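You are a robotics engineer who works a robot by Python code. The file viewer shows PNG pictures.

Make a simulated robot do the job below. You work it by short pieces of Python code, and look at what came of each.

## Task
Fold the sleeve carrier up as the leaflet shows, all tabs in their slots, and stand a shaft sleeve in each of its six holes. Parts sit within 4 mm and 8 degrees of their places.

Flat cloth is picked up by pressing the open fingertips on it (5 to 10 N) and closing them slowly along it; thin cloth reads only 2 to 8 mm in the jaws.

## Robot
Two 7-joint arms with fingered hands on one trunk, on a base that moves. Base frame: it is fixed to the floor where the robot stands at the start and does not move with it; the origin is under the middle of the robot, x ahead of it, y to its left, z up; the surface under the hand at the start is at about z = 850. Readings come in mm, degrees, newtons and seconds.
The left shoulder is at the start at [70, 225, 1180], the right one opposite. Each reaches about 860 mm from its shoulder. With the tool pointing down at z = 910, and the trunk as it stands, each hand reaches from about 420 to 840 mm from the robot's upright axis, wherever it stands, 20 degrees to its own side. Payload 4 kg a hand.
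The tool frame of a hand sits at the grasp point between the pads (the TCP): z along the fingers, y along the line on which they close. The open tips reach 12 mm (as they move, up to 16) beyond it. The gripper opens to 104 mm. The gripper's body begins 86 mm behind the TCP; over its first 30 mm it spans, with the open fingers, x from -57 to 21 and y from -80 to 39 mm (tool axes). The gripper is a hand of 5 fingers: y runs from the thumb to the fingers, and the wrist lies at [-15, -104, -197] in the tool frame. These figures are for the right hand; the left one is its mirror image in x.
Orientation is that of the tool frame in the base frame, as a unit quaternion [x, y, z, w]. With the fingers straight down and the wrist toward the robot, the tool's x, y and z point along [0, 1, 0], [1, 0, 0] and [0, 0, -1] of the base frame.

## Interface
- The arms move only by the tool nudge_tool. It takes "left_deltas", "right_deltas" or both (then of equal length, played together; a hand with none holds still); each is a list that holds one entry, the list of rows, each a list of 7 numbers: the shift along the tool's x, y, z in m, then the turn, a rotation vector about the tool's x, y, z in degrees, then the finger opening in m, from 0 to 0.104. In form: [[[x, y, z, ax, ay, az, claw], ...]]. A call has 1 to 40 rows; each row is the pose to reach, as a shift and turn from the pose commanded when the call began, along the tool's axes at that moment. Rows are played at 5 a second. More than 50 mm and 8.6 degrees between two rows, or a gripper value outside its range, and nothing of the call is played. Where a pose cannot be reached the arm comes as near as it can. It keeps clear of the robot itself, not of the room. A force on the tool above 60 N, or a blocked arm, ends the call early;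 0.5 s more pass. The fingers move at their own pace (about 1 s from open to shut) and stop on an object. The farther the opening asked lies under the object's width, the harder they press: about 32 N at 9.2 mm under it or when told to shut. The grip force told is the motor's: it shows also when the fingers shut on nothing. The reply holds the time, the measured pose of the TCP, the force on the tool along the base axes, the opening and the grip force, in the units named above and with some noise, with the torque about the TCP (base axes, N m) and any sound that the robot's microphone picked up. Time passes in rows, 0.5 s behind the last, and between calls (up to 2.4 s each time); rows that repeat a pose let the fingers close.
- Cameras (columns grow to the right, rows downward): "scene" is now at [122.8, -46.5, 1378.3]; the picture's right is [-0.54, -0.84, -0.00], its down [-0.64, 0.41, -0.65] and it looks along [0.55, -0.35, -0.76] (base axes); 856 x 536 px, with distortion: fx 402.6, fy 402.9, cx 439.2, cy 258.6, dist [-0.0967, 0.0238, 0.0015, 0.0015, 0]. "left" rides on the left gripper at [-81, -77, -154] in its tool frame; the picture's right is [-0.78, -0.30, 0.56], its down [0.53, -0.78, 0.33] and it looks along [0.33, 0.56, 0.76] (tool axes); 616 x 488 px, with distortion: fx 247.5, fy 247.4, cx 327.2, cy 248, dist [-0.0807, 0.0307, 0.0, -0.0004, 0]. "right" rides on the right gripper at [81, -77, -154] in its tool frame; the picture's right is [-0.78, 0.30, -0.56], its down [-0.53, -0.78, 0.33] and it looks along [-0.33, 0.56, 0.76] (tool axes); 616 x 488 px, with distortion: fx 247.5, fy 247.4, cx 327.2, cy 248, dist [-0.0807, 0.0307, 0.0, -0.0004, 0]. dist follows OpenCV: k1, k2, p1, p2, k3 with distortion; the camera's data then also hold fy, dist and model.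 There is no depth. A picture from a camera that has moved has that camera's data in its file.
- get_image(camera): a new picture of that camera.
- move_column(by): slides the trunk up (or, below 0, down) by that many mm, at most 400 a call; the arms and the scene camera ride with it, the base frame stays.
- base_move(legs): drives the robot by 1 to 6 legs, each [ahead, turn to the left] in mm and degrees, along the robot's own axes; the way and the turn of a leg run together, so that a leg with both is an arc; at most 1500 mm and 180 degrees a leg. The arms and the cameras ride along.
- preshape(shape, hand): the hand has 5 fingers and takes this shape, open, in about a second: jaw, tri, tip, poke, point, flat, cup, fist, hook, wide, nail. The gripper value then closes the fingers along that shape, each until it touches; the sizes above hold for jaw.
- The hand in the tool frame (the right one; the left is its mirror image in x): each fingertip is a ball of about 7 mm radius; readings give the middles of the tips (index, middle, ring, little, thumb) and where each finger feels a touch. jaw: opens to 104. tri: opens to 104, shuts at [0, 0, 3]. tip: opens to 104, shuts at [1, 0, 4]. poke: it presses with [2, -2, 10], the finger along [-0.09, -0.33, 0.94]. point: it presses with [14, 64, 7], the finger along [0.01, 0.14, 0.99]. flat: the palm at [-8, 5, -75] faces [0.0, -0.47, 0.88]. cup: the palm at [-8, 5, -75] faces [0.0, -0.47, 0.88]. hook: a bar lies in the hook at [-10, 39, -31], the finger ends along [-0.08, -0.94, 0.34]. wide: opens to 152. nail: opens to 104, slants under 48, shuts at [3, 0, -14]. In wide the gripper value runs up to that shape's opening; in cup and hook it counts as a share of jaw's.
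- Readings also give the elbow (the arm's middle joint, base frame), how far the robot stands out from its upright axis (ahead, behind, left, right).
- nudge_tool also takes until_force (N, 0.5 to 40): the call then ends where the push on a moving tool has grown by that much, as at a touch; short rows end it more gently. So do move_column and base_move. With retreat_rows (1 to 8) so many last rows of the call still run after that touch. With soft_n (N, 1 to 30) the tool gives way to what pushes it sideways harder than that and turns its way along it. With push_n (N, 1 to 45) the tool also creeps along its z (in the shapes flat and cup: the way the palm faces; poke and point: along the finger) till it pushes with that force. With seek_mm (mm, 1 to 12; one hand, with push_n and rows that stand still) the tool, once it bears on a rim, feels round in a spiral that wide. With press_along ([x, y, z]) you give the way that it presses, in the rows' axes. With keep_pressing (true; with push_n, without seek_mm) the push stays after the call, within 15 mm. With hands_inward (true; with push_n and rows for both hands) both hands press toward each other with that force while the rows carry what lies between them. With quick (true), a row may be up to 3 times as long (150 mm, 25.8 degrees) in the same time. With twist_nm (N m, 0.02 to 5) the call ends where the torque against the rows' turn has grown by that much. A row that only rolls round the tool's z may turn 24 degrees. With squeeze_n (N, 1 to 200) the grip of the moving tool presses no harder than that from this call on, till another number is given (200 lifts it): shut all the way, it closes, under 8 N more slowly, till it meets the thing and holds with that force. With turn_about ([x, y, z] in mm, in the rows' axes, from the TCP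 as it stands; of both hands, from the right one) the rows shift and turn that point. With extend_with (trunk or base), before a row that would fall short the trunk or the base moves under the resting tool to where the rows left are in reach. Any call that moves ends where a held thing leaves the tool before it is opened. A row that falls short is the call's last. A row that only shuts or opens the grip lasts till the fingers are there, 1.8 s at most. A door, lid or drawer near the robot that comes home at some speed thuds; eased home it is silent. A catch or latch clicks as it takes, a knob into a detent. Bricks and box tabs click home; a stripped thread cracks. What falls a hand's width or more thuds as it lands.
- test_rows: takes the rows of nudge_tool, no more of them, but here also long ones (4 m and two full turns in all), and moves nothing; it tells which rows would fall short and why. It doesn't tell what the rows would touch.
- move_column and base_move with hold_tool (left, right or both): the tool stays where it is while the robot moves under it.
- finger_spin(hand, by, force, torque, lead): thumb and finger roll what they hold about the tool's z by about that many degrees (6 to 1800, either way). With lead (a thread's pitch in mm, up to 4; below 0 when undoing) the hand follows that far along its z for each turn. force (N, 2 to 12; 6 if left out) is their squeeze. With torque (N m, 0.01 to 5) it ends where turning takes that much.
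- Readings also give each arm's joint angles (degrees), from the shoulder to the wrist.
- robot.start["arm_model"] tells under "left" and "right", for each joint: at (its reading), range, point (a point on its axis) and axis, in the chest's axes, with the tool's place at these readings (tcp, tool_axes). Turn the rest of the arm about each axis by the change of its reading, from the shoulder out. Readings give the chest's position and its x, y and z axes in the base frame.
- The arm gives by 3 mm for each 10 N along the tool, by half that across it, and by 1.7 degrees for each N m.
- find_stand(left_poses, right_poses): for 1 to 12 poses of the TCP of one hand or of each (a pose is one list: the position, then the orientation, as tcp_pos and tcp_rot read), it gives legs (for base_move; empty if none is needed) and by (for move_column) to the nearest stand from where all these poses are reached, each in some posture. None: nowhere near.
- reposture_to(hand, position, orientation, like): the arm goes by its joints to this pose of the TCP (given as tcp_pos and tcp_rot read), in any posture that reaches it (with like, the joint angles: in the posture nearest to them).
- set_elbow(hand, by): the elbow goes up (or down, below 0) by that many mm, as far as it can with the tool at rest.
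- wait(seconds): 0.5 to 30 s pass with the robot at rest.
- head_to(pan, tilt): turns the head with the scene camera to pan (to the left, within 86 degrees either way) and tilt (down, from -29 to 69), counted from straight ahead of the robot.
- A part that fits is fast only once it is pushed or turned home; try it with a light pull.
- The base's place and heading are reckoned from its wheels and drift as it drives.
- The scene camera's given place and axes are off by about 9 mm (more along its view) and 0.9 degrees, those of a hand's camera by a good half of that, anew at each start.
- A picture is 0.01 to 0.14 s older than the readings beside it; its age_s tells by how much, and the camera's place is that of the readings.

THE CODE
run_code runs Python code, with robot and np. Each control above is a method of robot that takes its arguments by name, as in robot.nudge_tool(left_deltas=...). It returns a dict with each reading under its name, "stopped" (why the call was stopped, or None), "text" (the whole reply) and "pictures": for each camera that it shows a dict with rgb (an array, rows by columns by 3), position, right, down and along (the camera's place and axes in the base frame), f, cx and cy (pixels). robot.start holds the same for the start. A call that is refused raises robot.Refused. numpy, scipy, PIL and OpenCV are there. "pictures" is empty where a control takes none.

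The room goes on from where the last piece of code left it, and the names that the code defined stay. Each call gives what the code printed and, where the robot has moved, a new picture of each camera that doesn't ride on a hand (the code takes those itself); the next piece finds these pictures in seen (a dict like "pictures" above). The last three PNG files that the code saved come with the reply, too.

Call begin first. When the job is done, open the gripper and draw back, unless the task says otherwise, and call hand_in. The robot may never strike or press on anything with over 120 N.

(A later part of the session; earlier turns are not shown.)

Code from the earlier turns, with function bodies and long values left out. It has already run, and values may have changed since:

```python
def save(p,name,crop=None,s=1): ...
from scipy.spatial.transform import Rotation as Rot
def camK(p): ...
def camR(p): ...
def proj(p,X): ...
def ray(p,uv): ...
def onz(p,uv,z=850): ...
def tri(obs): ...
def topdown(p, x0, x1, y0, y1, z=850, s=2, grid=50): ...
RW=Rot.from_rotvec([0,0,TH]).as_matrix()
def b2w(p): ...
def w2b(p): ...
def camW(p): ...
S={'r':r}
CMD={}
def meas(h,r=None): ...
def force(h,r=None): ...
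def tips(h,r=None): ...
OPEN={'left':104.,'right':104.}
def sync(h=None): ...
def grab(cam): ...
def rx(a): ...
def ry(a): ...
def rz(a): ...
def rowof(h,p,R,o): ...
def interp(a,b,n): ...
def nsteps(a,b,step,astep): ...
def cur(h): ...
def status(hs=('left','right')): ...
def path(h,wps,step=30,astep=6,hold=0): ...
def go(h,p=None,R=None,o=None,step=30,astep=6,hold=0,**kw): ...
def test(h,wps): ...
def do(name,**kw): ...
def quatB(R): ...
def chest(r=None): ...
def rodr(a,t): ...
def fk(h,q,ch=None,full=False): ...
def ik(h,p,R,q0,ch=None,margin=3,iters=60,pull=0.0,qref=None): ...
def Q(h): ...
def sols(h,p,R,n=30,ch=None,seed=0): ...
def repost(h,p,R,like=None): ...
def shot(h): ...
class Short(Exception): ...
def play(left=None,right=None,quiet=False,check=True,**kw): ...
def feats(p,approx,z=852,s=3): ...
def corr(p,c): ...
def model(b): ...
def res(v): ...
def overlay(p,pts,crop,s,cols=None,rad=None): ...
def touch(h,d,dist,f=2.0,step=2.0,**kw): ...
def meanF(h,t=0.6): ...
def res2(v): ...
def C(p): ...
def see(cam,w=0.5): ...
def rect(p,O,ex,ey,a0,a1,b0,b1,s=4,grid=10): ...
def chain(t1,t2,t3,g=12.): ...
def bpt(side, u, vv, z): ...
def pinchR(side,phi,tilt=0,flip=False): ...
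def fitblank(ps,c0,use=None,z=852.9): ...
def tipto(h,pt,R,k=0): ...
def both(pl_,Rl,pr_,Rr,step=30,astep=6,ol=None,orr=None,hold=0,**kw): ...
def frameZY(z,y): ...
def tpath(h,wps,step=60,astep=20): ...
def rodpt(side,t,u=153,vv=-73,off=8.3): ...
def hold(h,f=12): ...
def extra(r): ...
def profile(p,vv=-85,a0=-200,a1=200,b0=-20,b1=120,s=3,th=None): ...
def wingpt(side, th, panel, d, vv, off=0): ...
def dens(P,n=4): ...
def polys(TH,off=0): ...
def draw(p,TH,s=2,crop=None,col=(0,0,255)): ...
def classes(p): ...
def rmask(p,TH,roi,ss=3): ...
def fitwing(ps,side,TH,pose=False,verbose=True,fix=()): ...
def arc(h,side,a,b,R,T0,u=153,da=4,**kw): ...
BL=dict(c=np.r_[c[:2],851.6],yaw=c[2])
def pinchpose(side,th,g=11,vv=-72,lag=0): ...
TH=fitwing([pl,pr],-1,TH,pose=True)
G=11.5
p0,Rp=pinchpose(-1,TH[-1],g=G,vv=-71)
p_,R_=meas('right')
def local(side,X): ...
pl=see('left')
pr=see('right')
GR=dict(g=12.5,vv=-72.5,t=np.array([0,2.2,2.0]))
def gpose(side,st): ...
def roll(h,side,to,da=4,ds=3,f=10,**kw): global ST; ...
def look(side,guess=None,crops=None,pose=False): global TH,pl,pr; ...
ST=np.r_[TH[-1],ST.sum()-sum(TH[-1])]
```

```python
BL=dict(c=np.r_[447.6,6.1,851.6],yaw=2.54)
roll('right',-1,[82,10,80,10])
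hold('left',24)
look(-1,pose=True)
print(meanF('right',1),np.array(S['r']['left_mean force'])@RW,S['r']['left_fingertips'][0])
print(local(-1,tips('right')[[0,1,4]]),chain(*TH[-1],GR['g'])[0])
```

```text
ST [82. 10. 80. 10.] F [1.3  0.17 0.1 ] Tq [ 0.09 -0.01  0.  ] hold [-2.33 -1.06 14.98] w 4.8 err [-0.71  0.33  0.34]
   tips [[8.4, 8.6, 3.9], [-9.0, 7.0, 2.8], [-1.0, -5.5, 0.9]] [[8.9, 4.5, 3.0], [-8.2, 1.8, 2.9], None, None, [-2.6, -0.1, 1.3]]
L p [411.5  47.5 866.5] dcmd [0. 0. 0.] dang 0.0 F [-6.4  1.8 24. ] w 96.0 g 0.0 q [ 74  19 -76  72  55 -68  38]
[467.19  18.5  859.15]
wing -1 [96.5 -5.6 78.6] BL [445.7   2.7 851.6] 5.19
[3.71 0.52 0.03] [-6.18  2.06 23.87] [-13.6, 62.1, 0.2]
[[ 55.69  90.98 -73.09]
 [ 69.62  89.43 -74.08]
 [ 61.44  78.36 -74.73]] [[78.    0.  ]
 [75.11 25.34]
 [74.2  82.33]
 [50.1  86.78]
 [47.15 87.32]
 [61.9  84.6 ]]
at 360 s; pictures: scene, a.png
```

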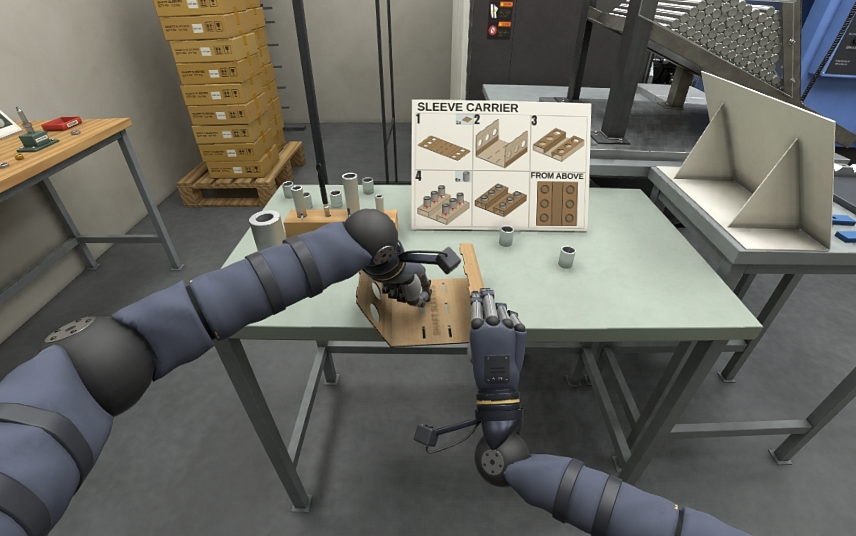

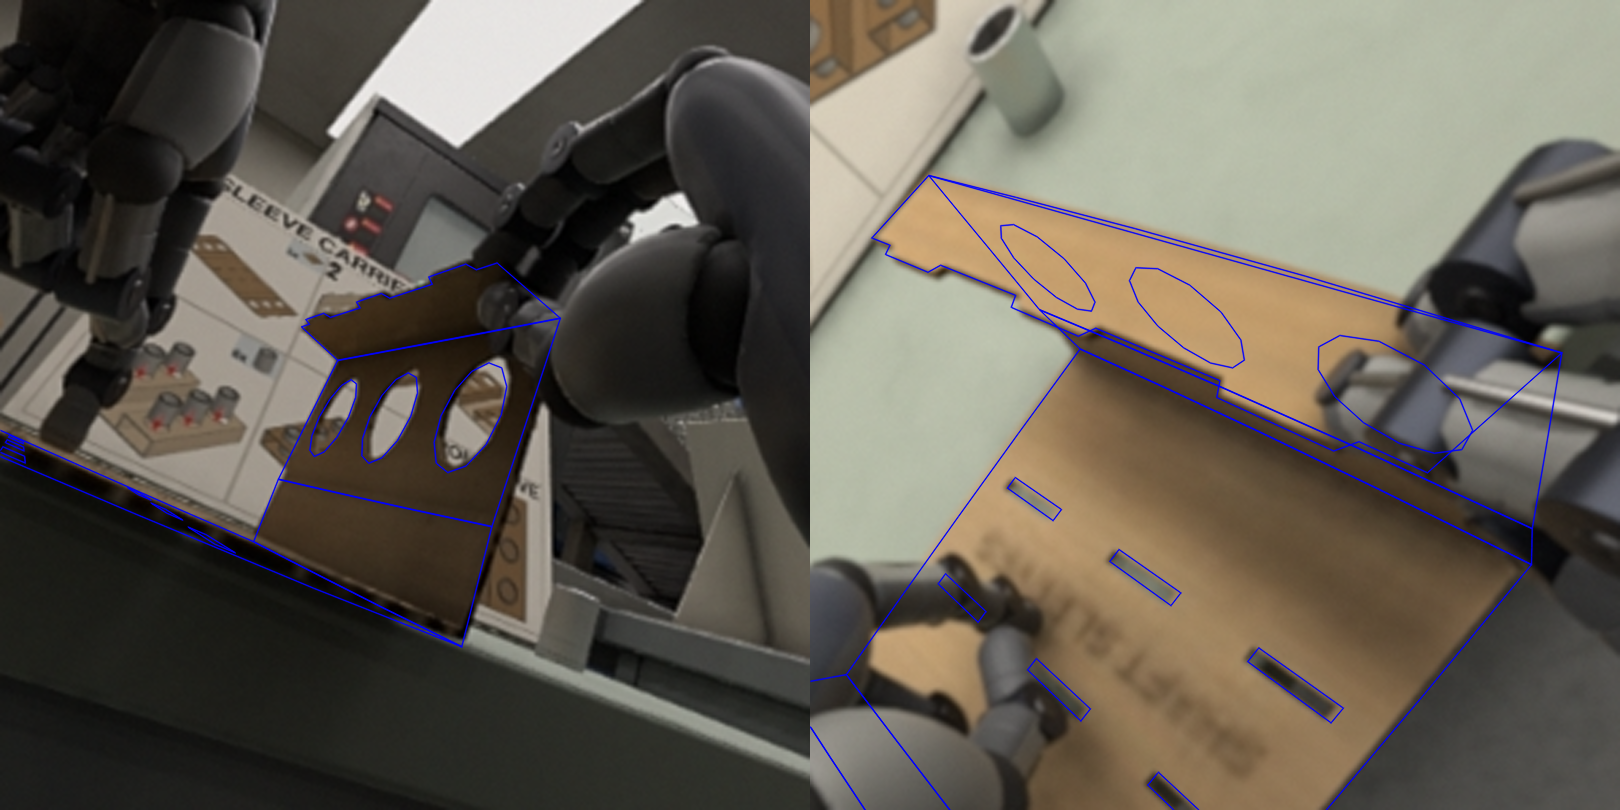

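```python
GR['vv']=-73.5
ST=np.array([92,0,77.5,12.5]); print(gpose(-1,ST)[0]-meas('right')[0])
roll('right',-1,[88,15,80,10],f=12)
roll('right',-1,[85,35,82,10],f=12)
look(-1,pose=True)
```

```text
[ 0.86 -3.43 -0.87]
ST [88. 15. 80. 10.] F [ 3.48 -0.18 -0.25] Tq [ 0.1  -0.05  0.04] hold [-6.21  2.18 23.23] w 4.8 err [-1.42  1.3   0.97]
   tips [[8.7, 8.3, 2.6], [-10.3, 5.7, 2.4], [-0.6, -4.6, 1.4]] [[9.5, 3.9, 2.1], [-9.5, 0.8, 2.8], None, None, [-2.0, -0.7, 0.4]]
ST [85. 35. 82. 10.] F [2.64 0.17 0.1 ] Tq [ 0.09 -0.04  0.02] hold [-5.85  1.98 23.09] w 4.2 err [0.12 1.4  2.38]
   tips [[9.3, 9.9, 2.6], [-8.8, 6.5, 2.8], [-0.1, -4.1, 0.5]] [[9.9, 5.5, 3.0], [-9.8, 2.3, 3.0], None, None, [-0.3, 0.0, 1.5]]
wing -1 [100.1  13.7  93.7] BL [445.4   3.2 851.6] 5.31
at 365 s; pictures: scene, a.png
```

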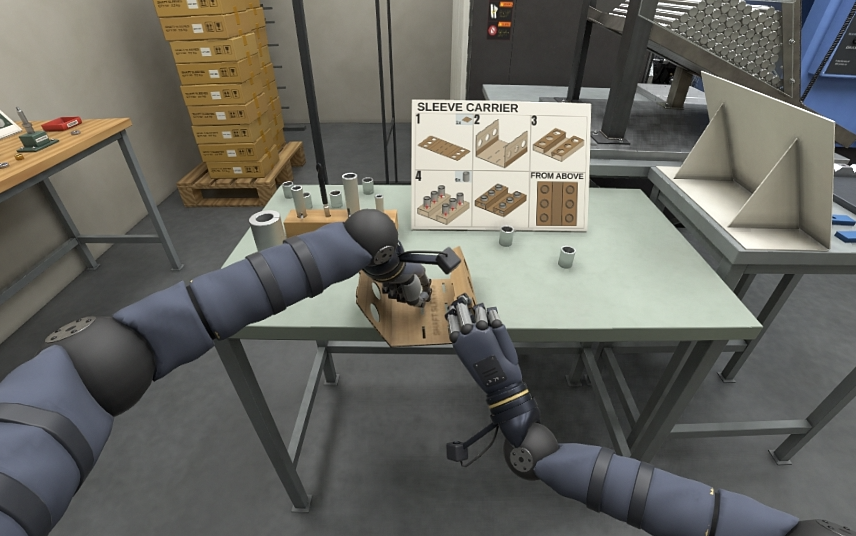

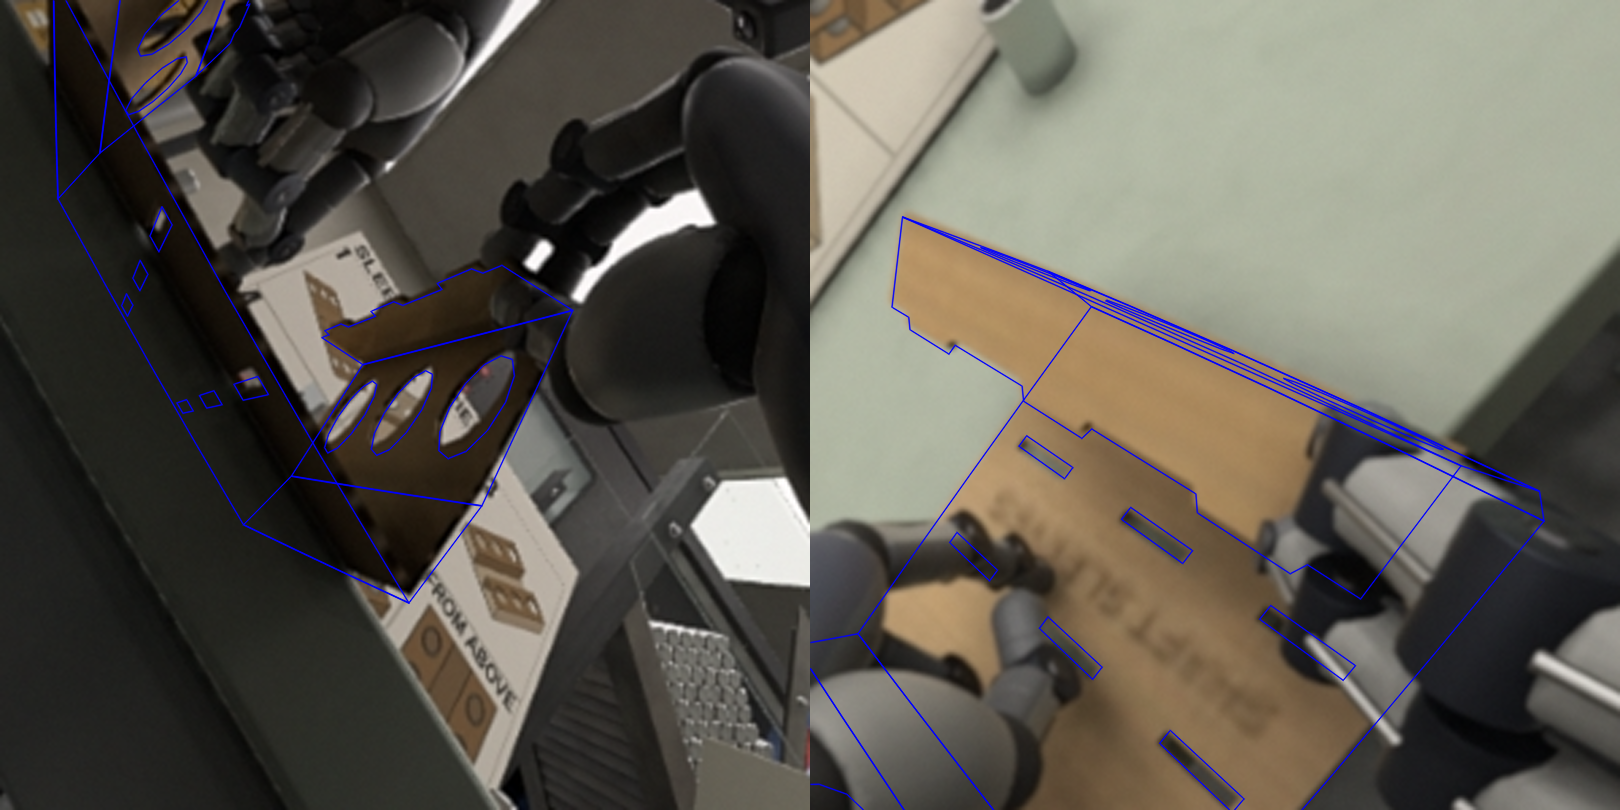

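```python
BL=dict(c=np.r_[445.6,2.9,851.6],yaw=5.25)
roll('right',-1,[78,52,80,8],f=14)
roll('right',-1,[76,68,80,8],f=14)
look(-1,guess=[90,50,88],pose=True)
print(local(-1,tips('right')[[0,1,4]]),chain(*TH[-1],GR['g'])[0])
```

```text
ST [78. 52. 80.  8.] F [3.37 1.74 2.52] Tq [ 0.07 -0.09  0.01] hold [-5.54  1.51 22.44] w 3.9 err [0.77 1.64 4.58]
   tips [[11.2, 8.1, 2.2], [-10.0, 8.1, 4.0], [0.6, -4.5, 0.7]] [[11.8, 3.6, 2.9], [-10.2, 5.0, 2.6], None, None, [0.9, 1.1, 0.6]]
ST [76. 68. 80.  8.] F [4.09 4.52 6.32] Tq [ 0.02 -0.09  0.05] hold [-4.84  0.85 23.01] w 3.5 err [-1.14  3.32  7.79]
   tips [[15.5, 6.4, 3.2], [-6.8, 10.0, 3.5], [1.8, -4.1, 0.7]] [[13.9, 2.2, 2.9], [-7.2, 5.7, 4.4], None, None, [2.5, 0.3, 0.4]]
wing -1 [110.4  21.7 106.3] BL [445.3   3.8 851.6] 5.6
[[ 13.31  47.74 -73.04]
 [ 24.17  67.54 -72.93]
 [ 30.01  52.07 -75.57]] [[78.    0.  ]
 [69.09 23.89]
 [30.83 66.14]
 [18.   45.26]
 [16.43 42.71]
 [24.28 55.49]]
at 370 s; pictures: scene, a.png
```

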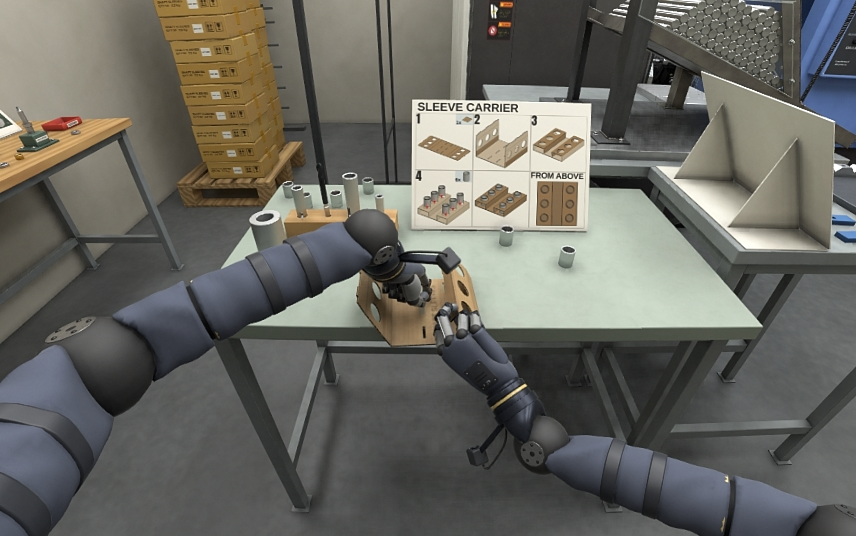

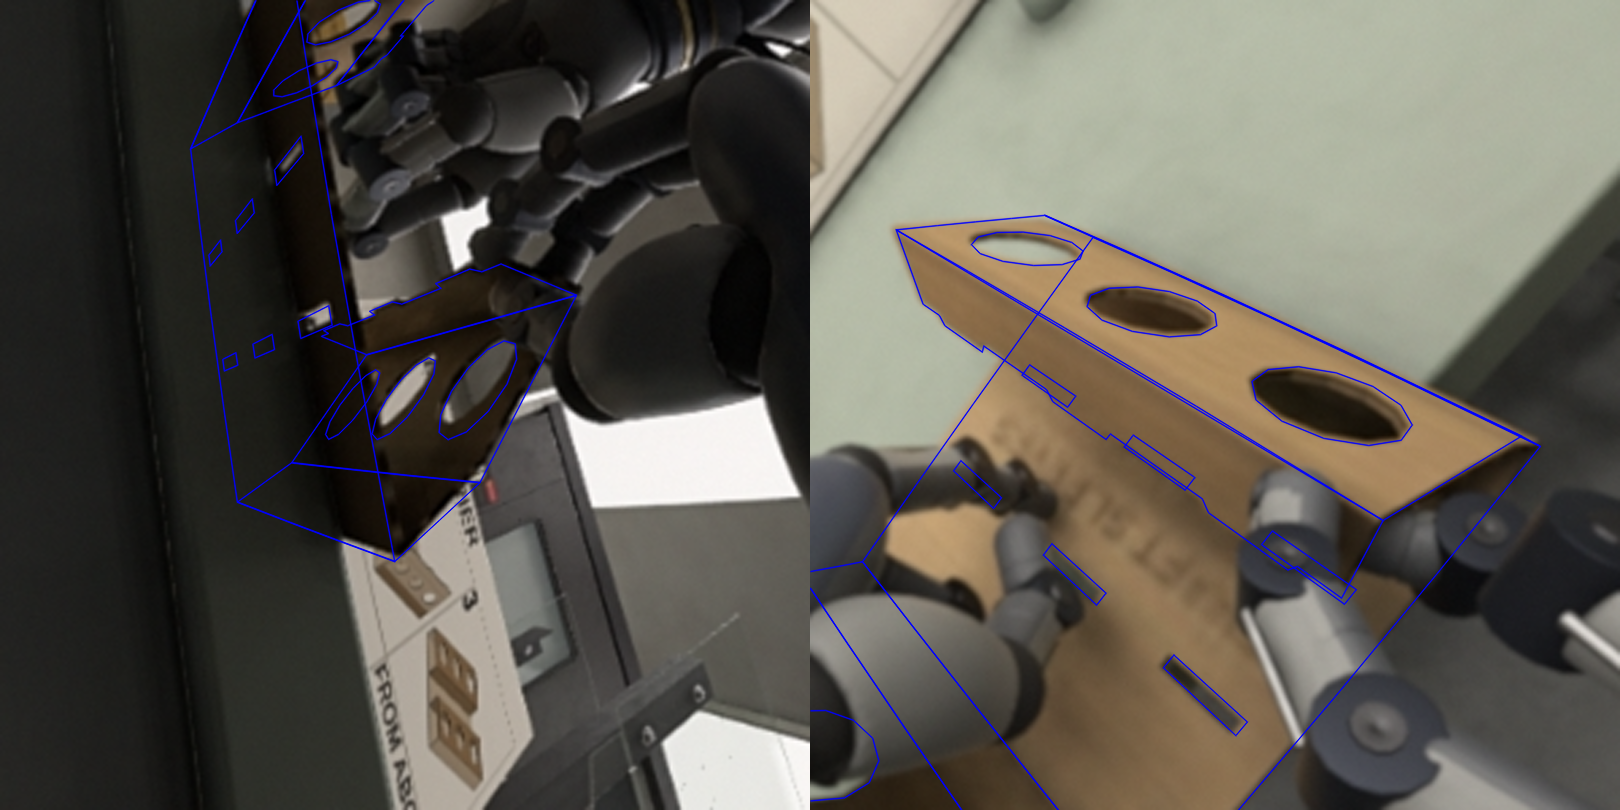

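```python
def angerr(h): return Rot.from_matrix(meas(h)[1]@CMD[h][1].T).as_rotvec(degrees=True)
print(angerr('right'))
roll('right',-1,[74,75,84,8],f=10); print(angerr('right'))
roll('right',-1,[72,82,86,6],f=10); print(angerr('right'))
look(-1,guess=[100,45,95],pose=True)
print(local(-1,tips('right')[[0,1,4]]),chain(*TH[-1],GR['g'])[0])
```

```text
[-0.04 -0.58  0.38]
ST [74. 75. 84.  8.] F [4.06 6.24 7.53] Tq [ 0.01 -0.04  0.04] hold [-4.98  0.74 23.25] w 6.3 err [-1.01  4.98  8.98]
   tips [[1.8, 8.4, 3.4], [-9.4, 9.1, 2.8], [-0.9, -2.4, 0.0]] [[1.5, 5.8, 3.3], [-8.0, 5.9, 4.3], None, None, [-0.8, 1.7, -0.4]]
[ 0.24 -0.64  0.48]
ST [72. 82. 86.  6.] F [2.18 3.79 4.92] Tq [-0.04 -0.01  0.14] hold [-4.02  0.24 23.89] w 5.1 err [-2.96  3.12  6.98]
   tips [[7.4, 6.2, 2.6], [-9.5, 9.7, 2.8], [-2.1, -1.1, -0.1]] [[6.5, 6.5, 9.1], [-9.0, 5.8, 2.6], None, None, [-1.9, 2.7, -0.8]]
[ 0.13 -0.59  0.68]
wing -1 [115.1  16.5 110.3] BL [445.8   2.1 851.6] 6.67
[[ 15.15  40.3  -76.22]
 [ 18.85  57.16 -76.22]
 [ 25.67  45.97 -79.05]] [[78.    0.  ]
 [67.18 23.09]
 [29.37 65.74]
 [17.79 44.15]
 [16.38 41.5 ]
 [23.46 54.72]]
at 374 s; pictures: scene, a.png
```

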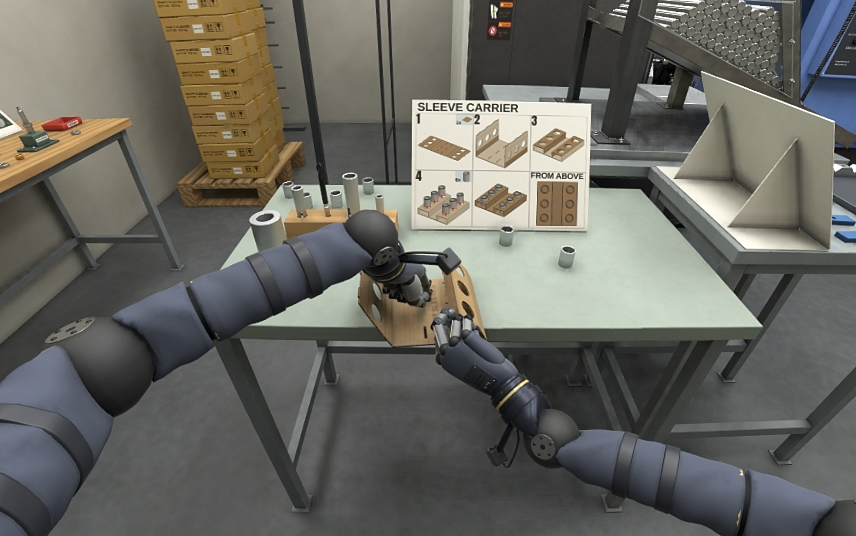

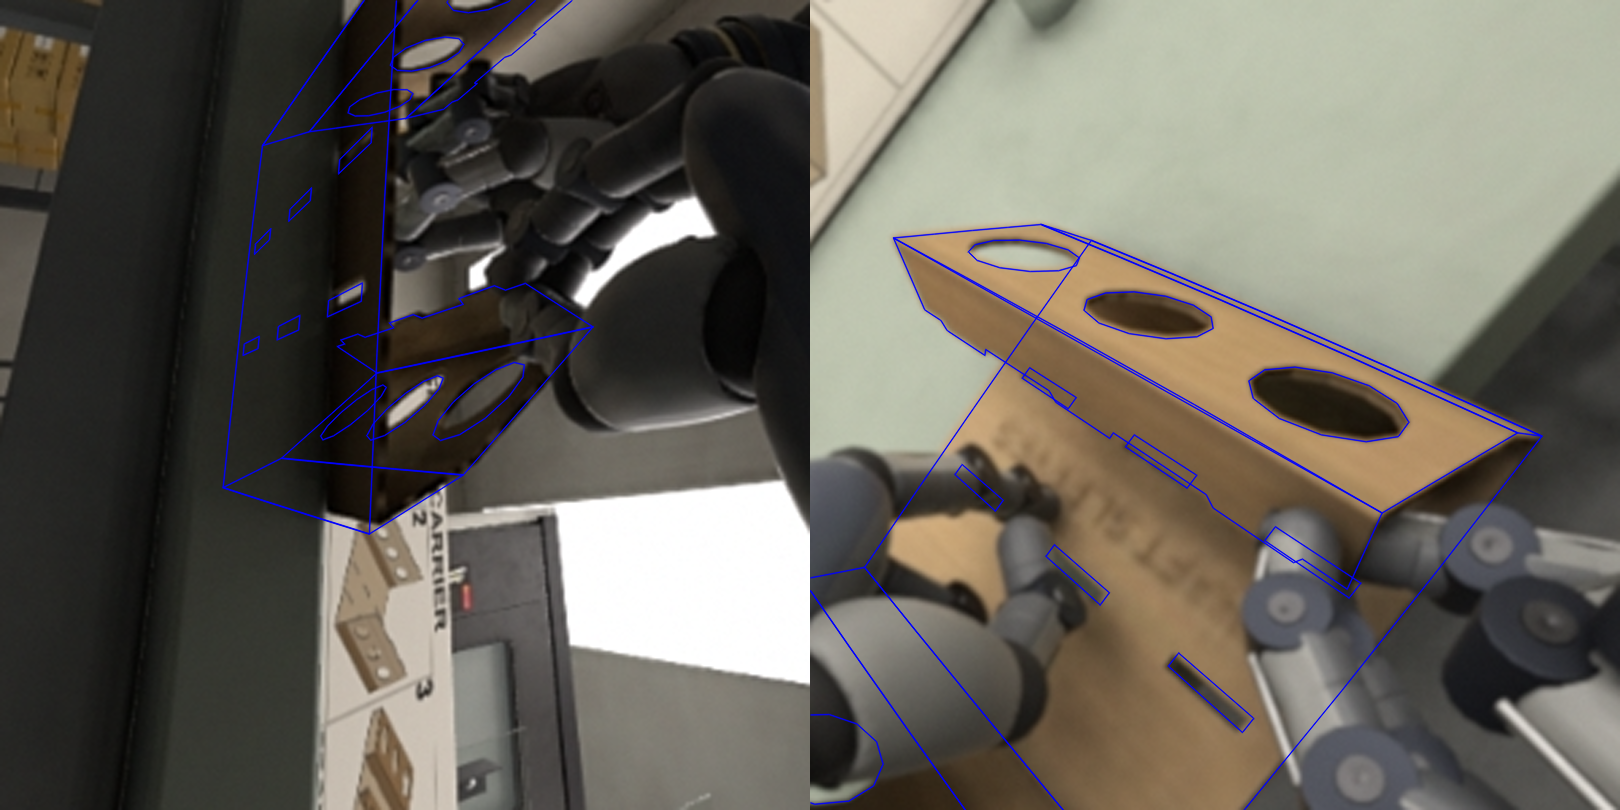

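```python
GR=dict(g=20.5,vv=-77,t=np.array([0,2.5,2.0]))
ST=np.array([114,17,110,5.]); print(gpose(-1,ST)[0]-meas('right')[0])
roll('right',-1,[108,12,98,3],f=10)
roll('right',-1,[90,4,84,0],f=10)
go('right',o=30,hold=2,quiet=True)
p_,R_=CMD['right']; go('right',p_-R_[:,2]*50,R_,step=8,until_force=5,quiet=True)
do('wait',seconds=0.5); print(meas('right')[0]-CMD['right'][0]); sync('right')
look(-1,guess=[88,2,82],pose=True)
do('preshape',shape='tip',hand='right'); OPEN['right']=104
go('right',o=30,hold=3); print(S['r']['right_fingertips'])
```

```text
[-0.22  1.21  2.87]
ST [108.  12.  98.   3.] F [2.44 0.66 2.69] Tq [-0.04 -0.13  0.  ] hold [-3.94  0.48 24.29] w 0.4 err [-2.23  0.57  4.49]
   tips [[6.0, 3.2, 2.5], [-7.9, 8.6, 4.3], [1.2, -0.2, 0.4]] [None, [-5.3, 5.6, 6.9], None, None, None]
ST [90.  4. 84.  0.] F [1.86 0.14 3.2 ] Tq [-0.08 -0.05 -0.05] hold [-4.06  1.27 24.29] w 0.7 err [-2.26  0.23  3.32]
   tips [[6.0, 3.2, 2.5], [-8.5, 8.9, 4.0], [0.0, 0.0, 0.1]] [None, [-8.2, 6.2, 4.4], None, None, [0.2, 3.3, 0.6]]
[-0.68  0.81  1.92]
wing -1 [93.5 -4.9 79.5] BL [445.3   2.7 851.6] 6.08
R p [323.3 -65.2 934.1] dcmd [ 0.1 -0.1  0. ] dang 0.1 F [0.2 0.7 0.1] w 30.3 g 0.0 q [ 30  28 -71  95 -97 -70 121]
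[[0.1, 22.7, 4.1], [-8.9, -4.1, -46.7], [-24.4, -6.6, -55.1], [-35.0, -8.7, -62.3], [-0.2, -23.1, 2.8]]
at 390 s; pictures: scene, a.png
```

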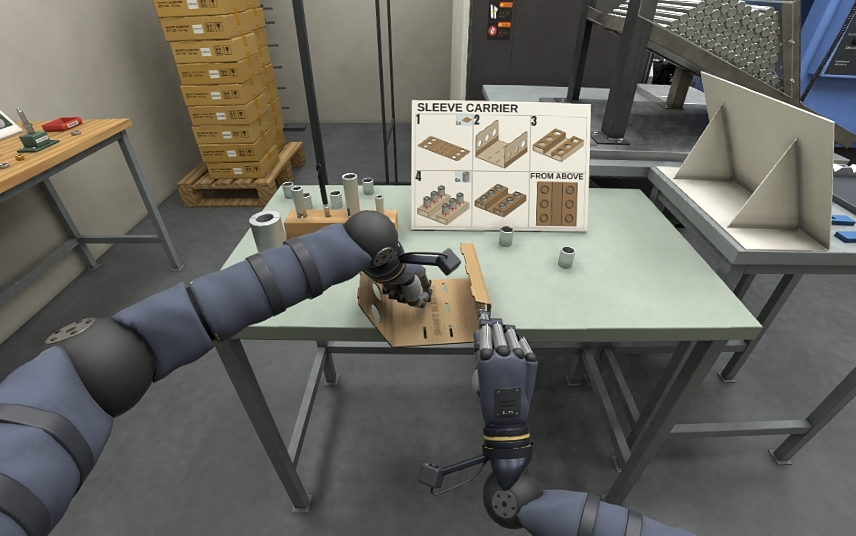

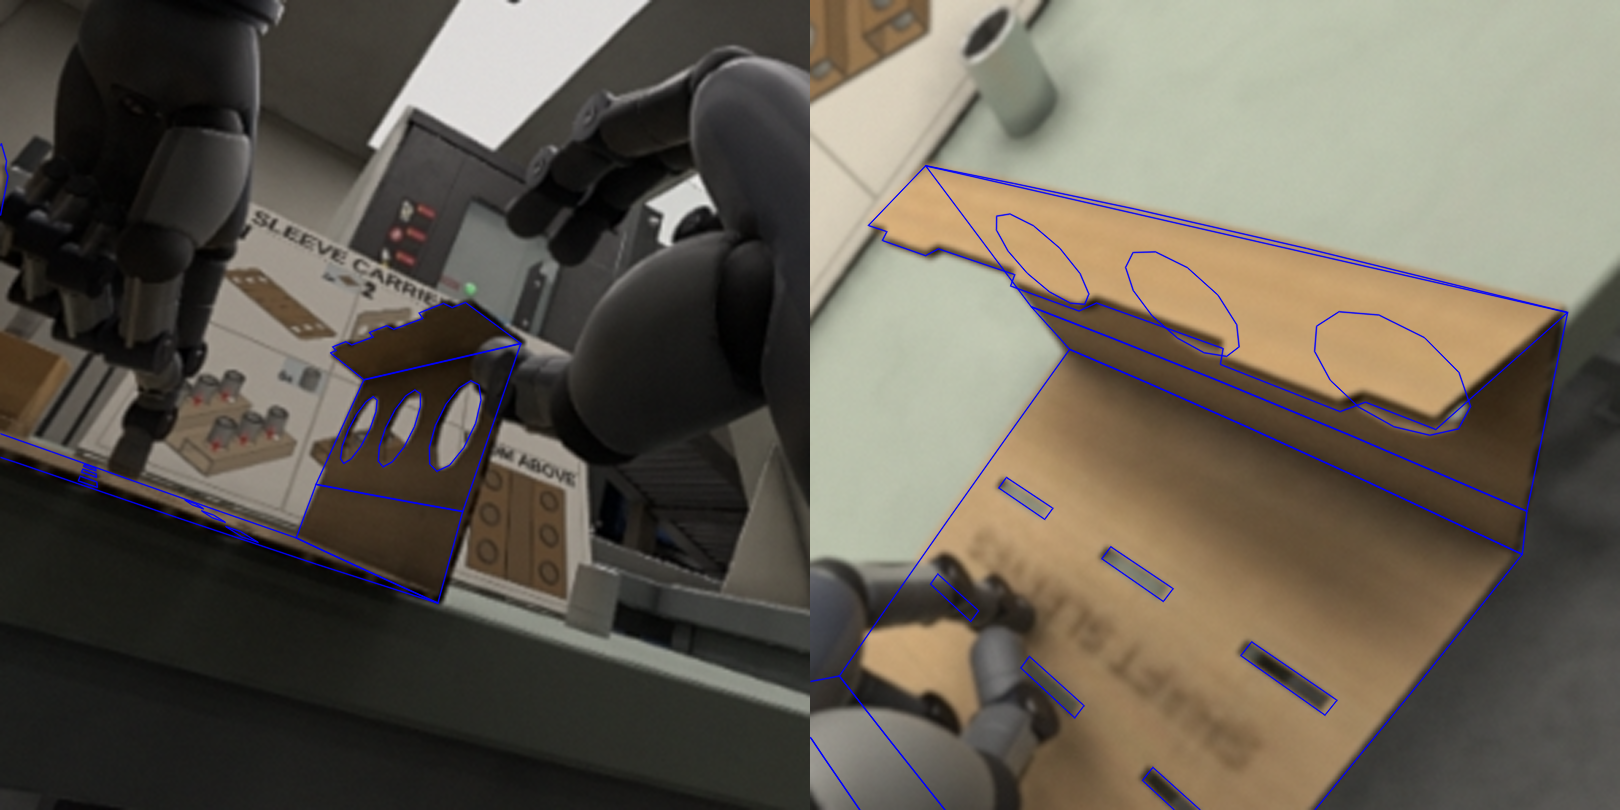

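```python
go('right',o=26,hold=3,quiet=True); T_=np.array(S['r']['right_fingertips']); print(T_[[0,4]])
FK=dict(th=np.array([0,-21.,2.8]),L=42.,vv=-72.)
def fpose(side,st):
    t1,t2,off,lag,du=st
    P,_=chain(t1,t2,0); a=np.radians(t1+t2); d=np.array([np.cos(a),np.sin(a)]); n=np.array([-np.sin(a),np.cos(a)])
    T=P[1]+d*off*np.tan(np.radians(max(t2,0))/2)+n*off+[du,0]
    phi=t1+t2-np.degrees(np.arcsin(2*off/FK['L']))+90+lag
    R=pinchR(side,phi)
    return bpt(side,T[0],FK['vv'],T[1])-R@FK['th'],R
def fork(h,side,to,da=3,ds=2.5,f=10,**kw):
    global FS
    to=np.array(to,float); a=fpose(side,FS); b=fpose(side,to)
    n=int(max(np.ceil(np.degrees(Rot.from_matrix(a[1].T@b[1]).magnitude())/da),np.ceil(np.linalg.norm(a[0]-b[0])/ds),2))
    rows=[fpose(side,FS+(to-FS)*t)+(OPEN[h],) for t in np.arange(1,n+1)/n]
    r=play(**{h:rows},until_force=f,quiet=True,**kw)
    if r['stopped']:
        d=[np.linalg.norm(x[0]-meas(h)[0])+np.degrees(Rot.from_matrix(x[1].T@meas(h)[1]).magnitude()) for x in rows]; FS=FS+(to-FS)*(np.argmin(d)+1)/n
    else: FS=to
    F=meanF(h,1); o='left' if h=='right' else 'right'
    print('FS',FS,'F',F,'Tq',np.array(S['r'][h+'_ft_torque'])@RW,'hold',np.array(S['r'][o+'_mean force'])@RW,'err',meas(h)[0]-fpose(side,FS)[0])
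    print('   tips',[S['r'][h+'_fingertips'][i] for i in(0,4)],S['r'].get(h+'_touch'),local(side,tips(h)[[0,4]]).round(1).tolist())
    return r
BL=dict(c=np.r_[445.3,2.7,851.6],yaw=6.05)
FS=np.array([87,1,12,0,0.])
p_,R_=fpose(-1,FS)
print(tpath('right',[(p_-R_[:,2]*40,R_),(p_,R_)]+[fpose(-1,x) for x in[(100,30,8,5,0),(95,60,8,5,0),(70,110,8,10,0)]]))
go('right',p_-R_[:,2]*40,R_,quiet=True); go('right',p_,R_,step=6,until_force=3,hold=1)
fork('right',-1,[95,15,8,2,0])
fork('right',-1,[100,30,8,5,1])
look(-1,guess=[103,25,80],pose=True)
```

```text
[[ -0.4  20.3   3.8]
 [  0.4 -20.1   3. ]]
every row is in reach
R p [379.4 -84.6 891.8] dcmd [ 0.1  0.1 -2.6] dang 0.3 F [ 0.7  0.3 -0.3] w 27.0 g 0.1 q [ 30  14 -64  76 -89 -79 151]
FS [95. 15.  8.  2.  0.] F [0.32 1.95 0.14] Tq [ 0.15  0.01 -0.03] hold [-3.45  0.7  24.62] err [ 1.45 -0.32 -2.26]
   tips [[0.8, 16.8, 2.7], [1.9, -17.3, 2.1]] [[6.2, 15.7, 2.9], None, None, None, [-2.8, -18.9, -0.7]] [[67.9, 59.2, -70.7], [66.5, 25.1, -71.3]]
FS [100.  30.   8.   5.   1.] F [-0.81  2.47  0.18] Tq [ 0.15  0.06 -0.07] hold [-1.97 -0.05 23.9 ] err [ 1.05  1.25 -2.  ]
   tips [[0.5, 19.4, 3.3], [4.7, -19.2, 3.4]] [[5.8, 17.2, 3.1], None, None, None, [-1.2, -23.0, -5.6]] [[50.0, 56.7, -70.4], [60.9, 19.5, -70.2]]
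wing -1 [114.7  14.4  77.2] BL [445.6   2.6 851.6] 6.33
at 403 s; pictures: scene, a.png
```

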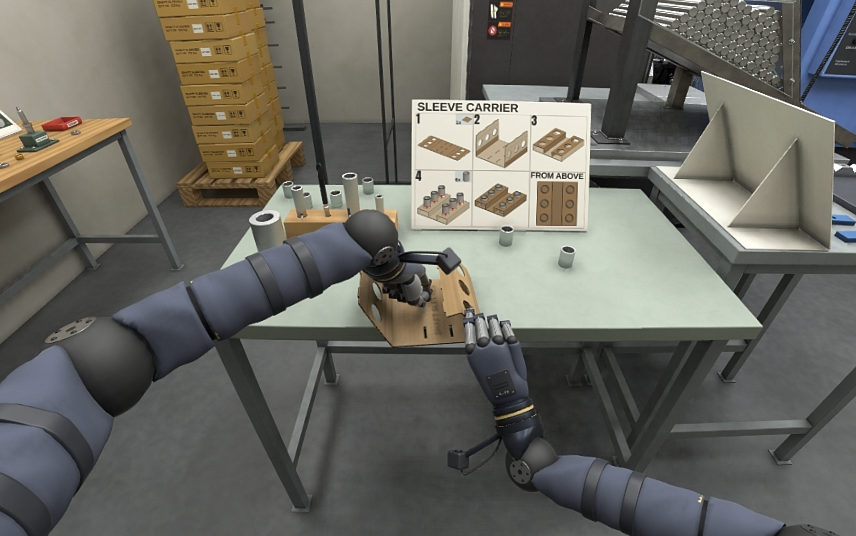

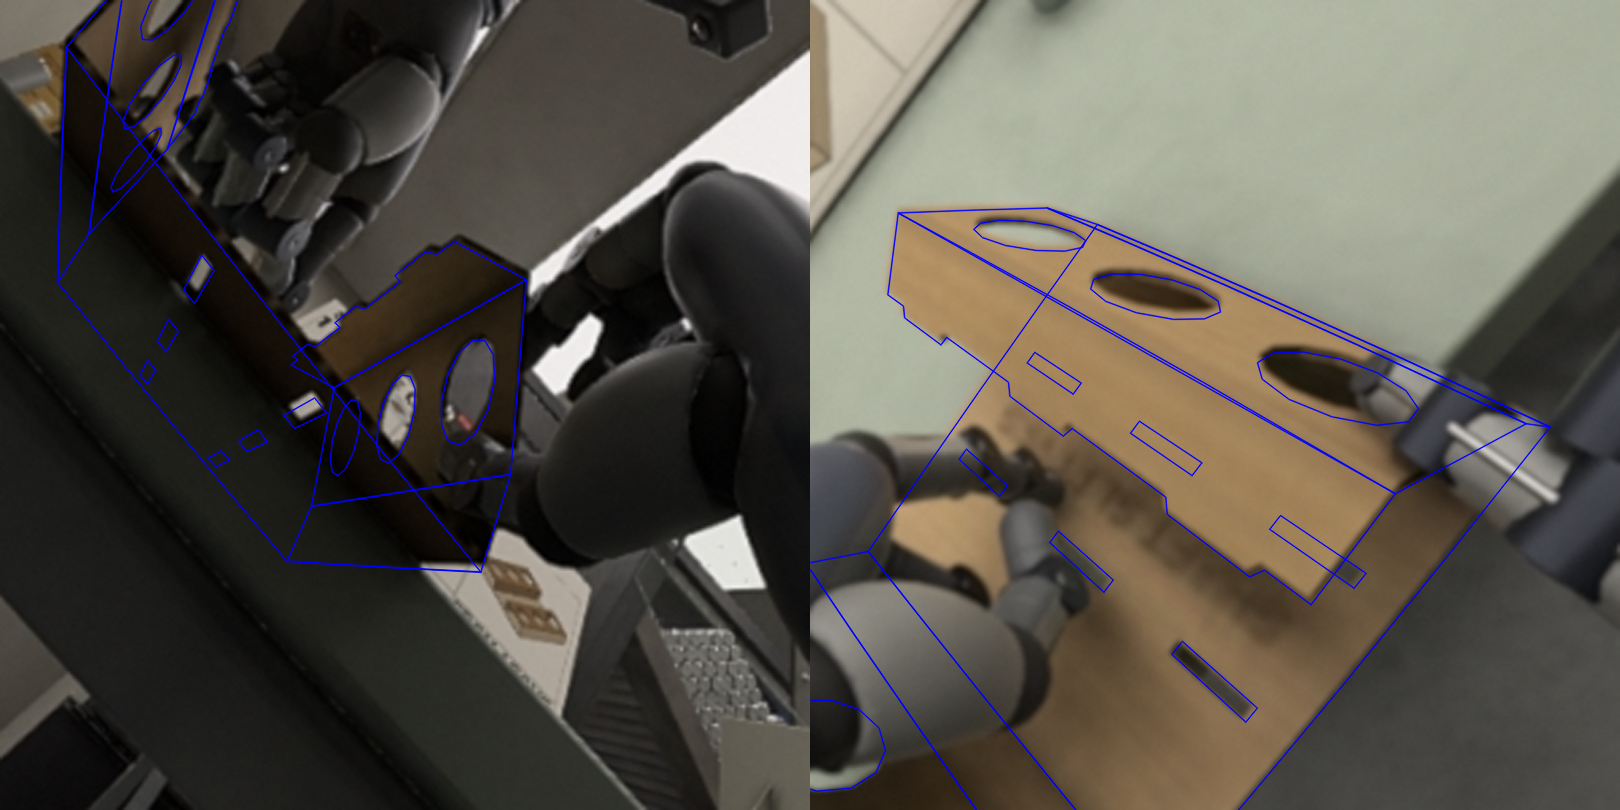

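```python
BL=dict(c=np.r_[445.5,2.6,851.6],yaw=6.2)
fork('right',-1,[90,40,8,9,3])
fork('right',-1,[86,52,8,12,5])
look(-1,guess=[100,35,80],pose=True)
```

```text
FS [90. 40.  8.  9.  3.] F [0.79 4.73 0.04] Tq [ 0.25  0.01 -0.05] hold [-2.39 -1.19 23.79] err [ 0.3   2.54 -3.06]
   tips [[0.1, 19.7, 3.6], [6.1, -18.3, 3.1]] [[5.0, 28.2, -12.3], None, None, None, [-1.1, -23.7, -7.0]] [[52.4, 56.0, -70.6], [63.6, 19.2, -71.1]]
FS [86. 52.  8. 12.  5.] F [2.29 5.8  0.14] Tq [ 0.28 -0.03 -0.07] hold [-2.81 -2.23 23.68] err [-0.29  3.34 -1.24]
   tips [[0.1, 19.7, 3.6], [7.8, -18.1, 3.4]] [[5.3, 28.3, -13.5], None, None, None, [0.2, -23.4, -6.4]] [[48.4, 53.2, -71.2], [65.0, 18.4, -71.3]]
wing -1 [119.6  18.9  77.4] BL [445.9  -2.5 851.6] 8.83
at 407 s; pictures: scene, a.png
```

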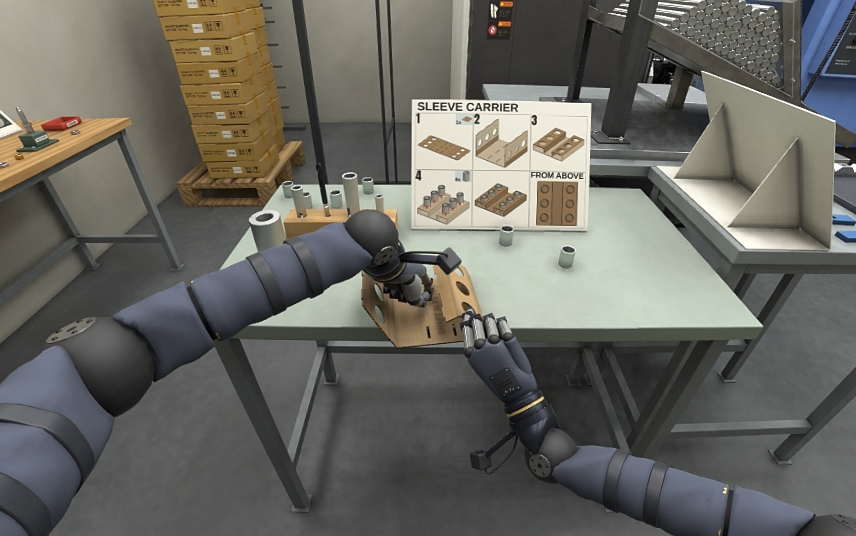

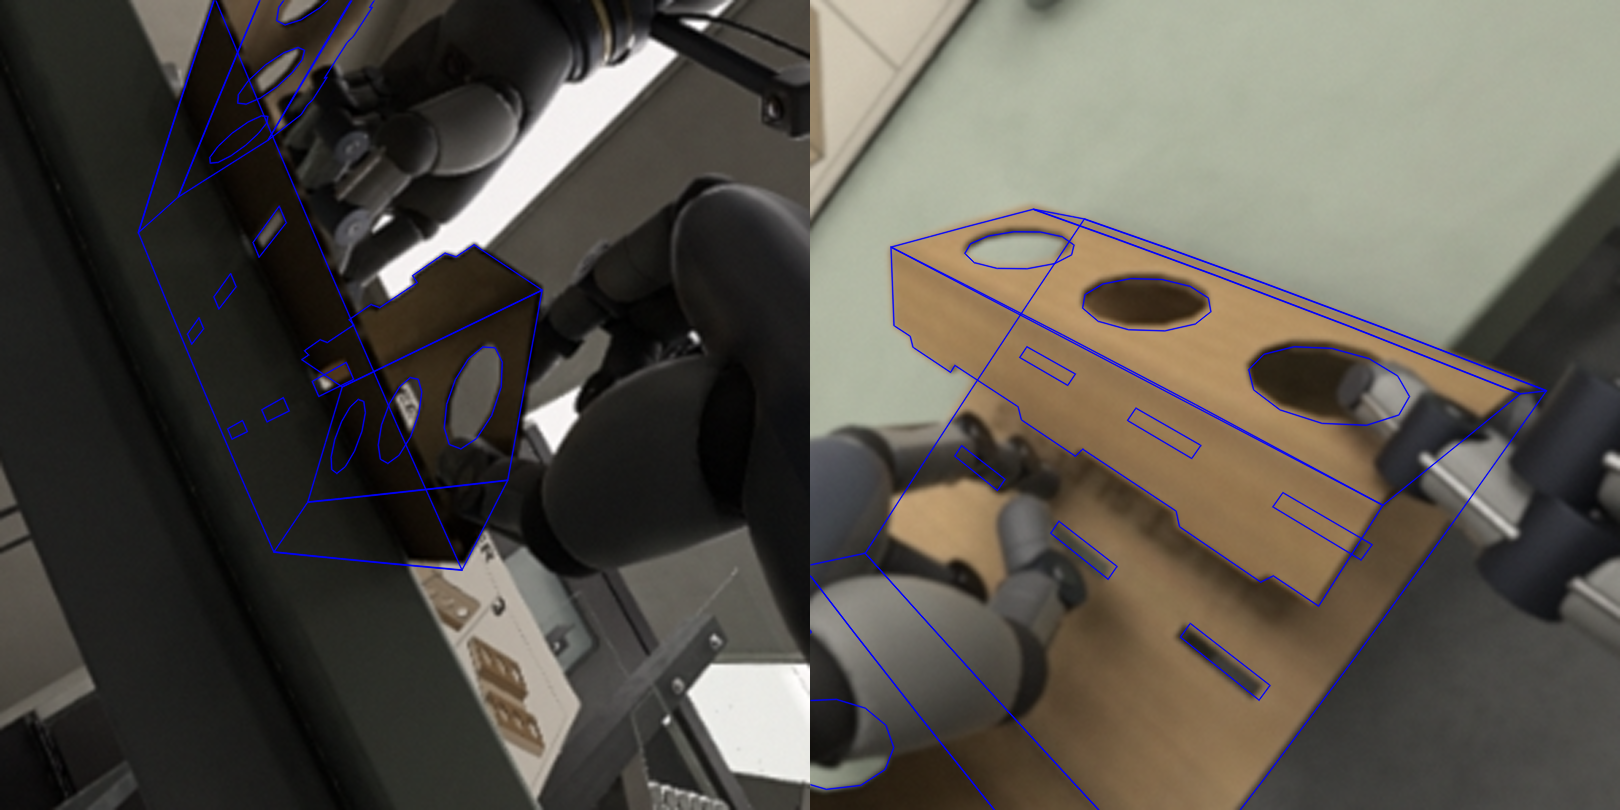

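```python
BL=dict(c=np.r_[445.9,-2.5,851.6],yaw=8.8)
FS=np.array([112,22,8,16,4.]); print(fpose(-1,FS)[0]-meas('right')[0],fpose(-1,FS)[0]-CMD['right'][0])
fork('right',-1,[105,12,9,3,0])
fork('right',-1,[90,2,13,0,0])
def unhold(h,up=20):
    sync(h); go(h,CMD[h][0]+[0,0,6],step=1.5,quiet=True,check=False); go(h,CMD[h][0]+[0,0,up-6],step=5,quiet=True); do('wait',seconds=0.5); sync(h)
unhold('left')
look(-1,guess=[91,2,79],pose=True)
print(local(1,tips('left')[0]))
```

```text
[ 2.33 -0.64 -1.66] [ 2.04  2.7  -2.9 ]
FS [105.  12.   9.   3.   0.] F [ 0.44 -0.45  0.24] Tq [0.03 0.02 0.02] hold [-0.83 -2.08 23.49] err [-0.52  0.59 -2.22]
   tips [[0.1, 19.7, 3.6], [0.1, -20.1, 3.4]] [[5.3, 17.1, 4.7], None, None, None, None] [[59.0, 59.7, -71.6], [62.0, 20.1, -71.8]]
   >> stopped in row 7 (right hand): the held thing left the tool; the commanded pose is now the measured one
STOPPED stopped in row 7 (right hand): the held thing left the tool; the commanded pose is now the measured one
FS [99.64  8.43 10.43  1.93  0.  ] F [ 0.25 -0.17  0.13] Tq [ 0.02  0.05 -0.02] hold [-0.56 -2.77 22.9 ] err [-0.89  2.83 -1.33]
   tips [[0.2, 19.9, 3.9], [-0.2, -21.0, 3.6]] [[4.7, 16.8, 3.9], None, None, None, None] [[67.1, 61.7, -71.4], [61.1, 21.2, -71.5]]
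wing -1 [99.5  4.2 78.4] BL [440.3   5.9 851.6] 11.9
[[15.97  7.94 23.05]]
at 417 s; pictures: scene, a.png
```

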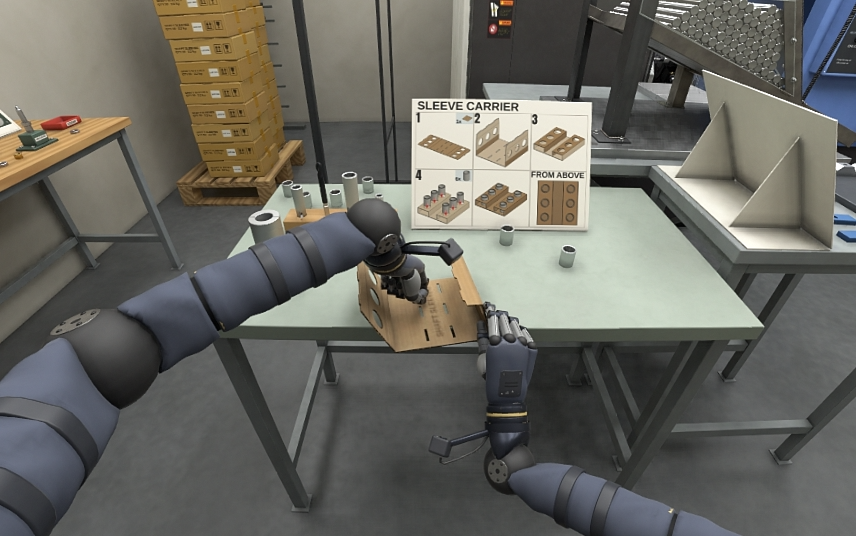

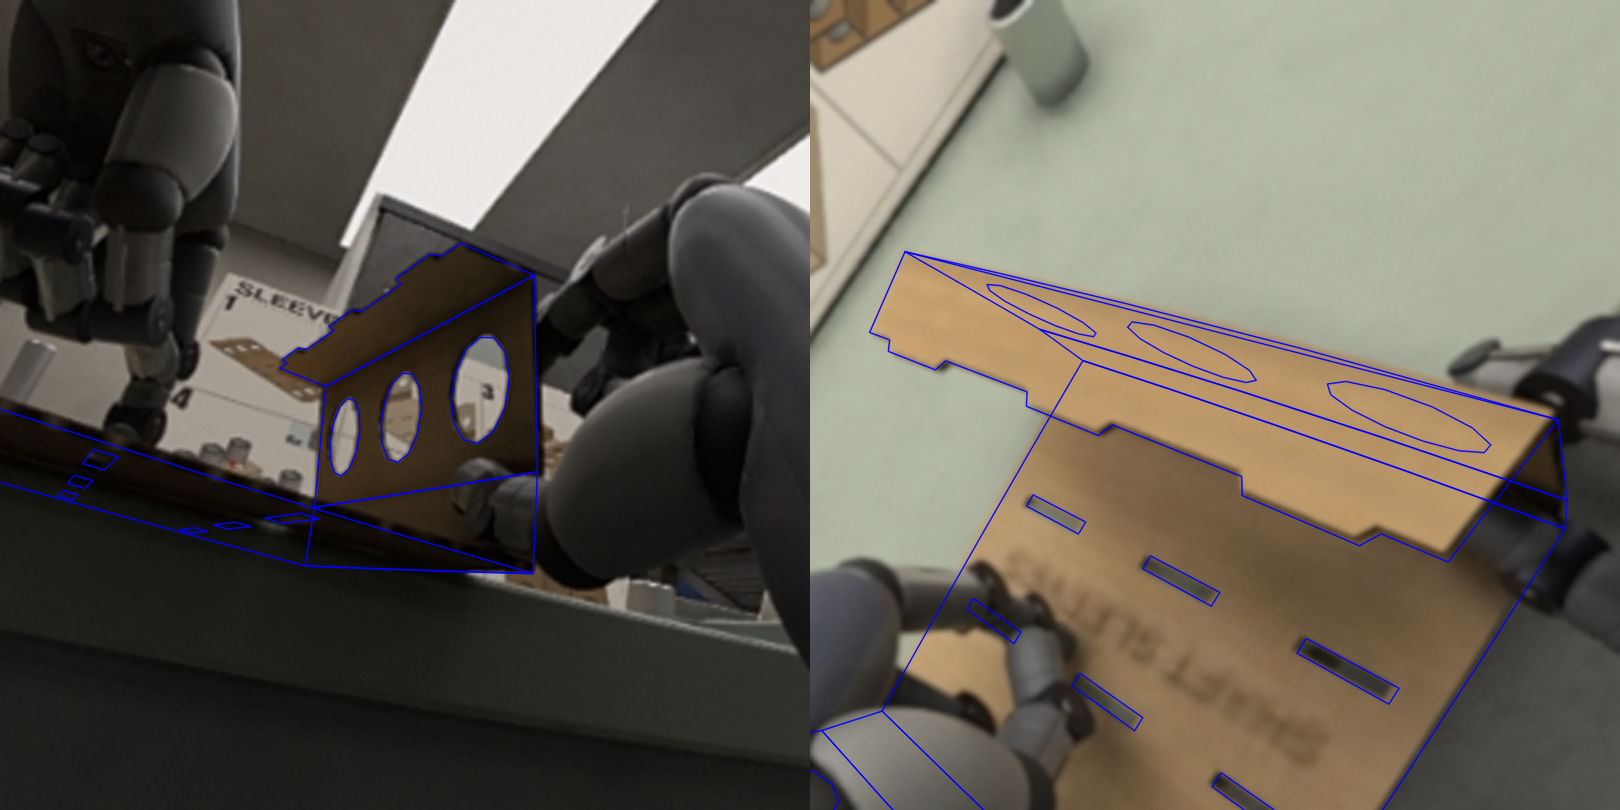

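```python
go('left',CMD['left'][0]+[0,0,15],step=4,quiet=True); do('wait',seconds=0.5); sync('left'); print(local(1,tips('left')[0]))
go('left',CMD['left'][0]+[0,0,100],step=15,until_force=3,quiet=True)
sync('right'); p_,R_=CMD['right']
go('right',p_+[0,-4,0],R_,step=2,quiet=True)
go('right',CMD['right'][0]-R_[:,2]*70,R_,step=8,quiet=True); do('wait',seconds=0.5); sync('right')
look(-1,guess=[93,2,79],pose=True)
Rpush=frameZY((1,0,0),(0,1,0))
print(tpath('right',[((290,-30,860),Rpush),((365,5,851.6),Rpush)]))
print(bpt(1,57,-85,0),bpt(-1,57,-85,0))
```

```text
[[ 9.35 17.95 28.8 ]]
wing -1 [ 83.   65.7 242.1] BL [392.4 -28.1 851.6] -3.43
every row is in reach
[310.91  33.85 851.6 ] [304.1  -79.94 851.6 ]
at 428 s; pictures: scene, a.png
```

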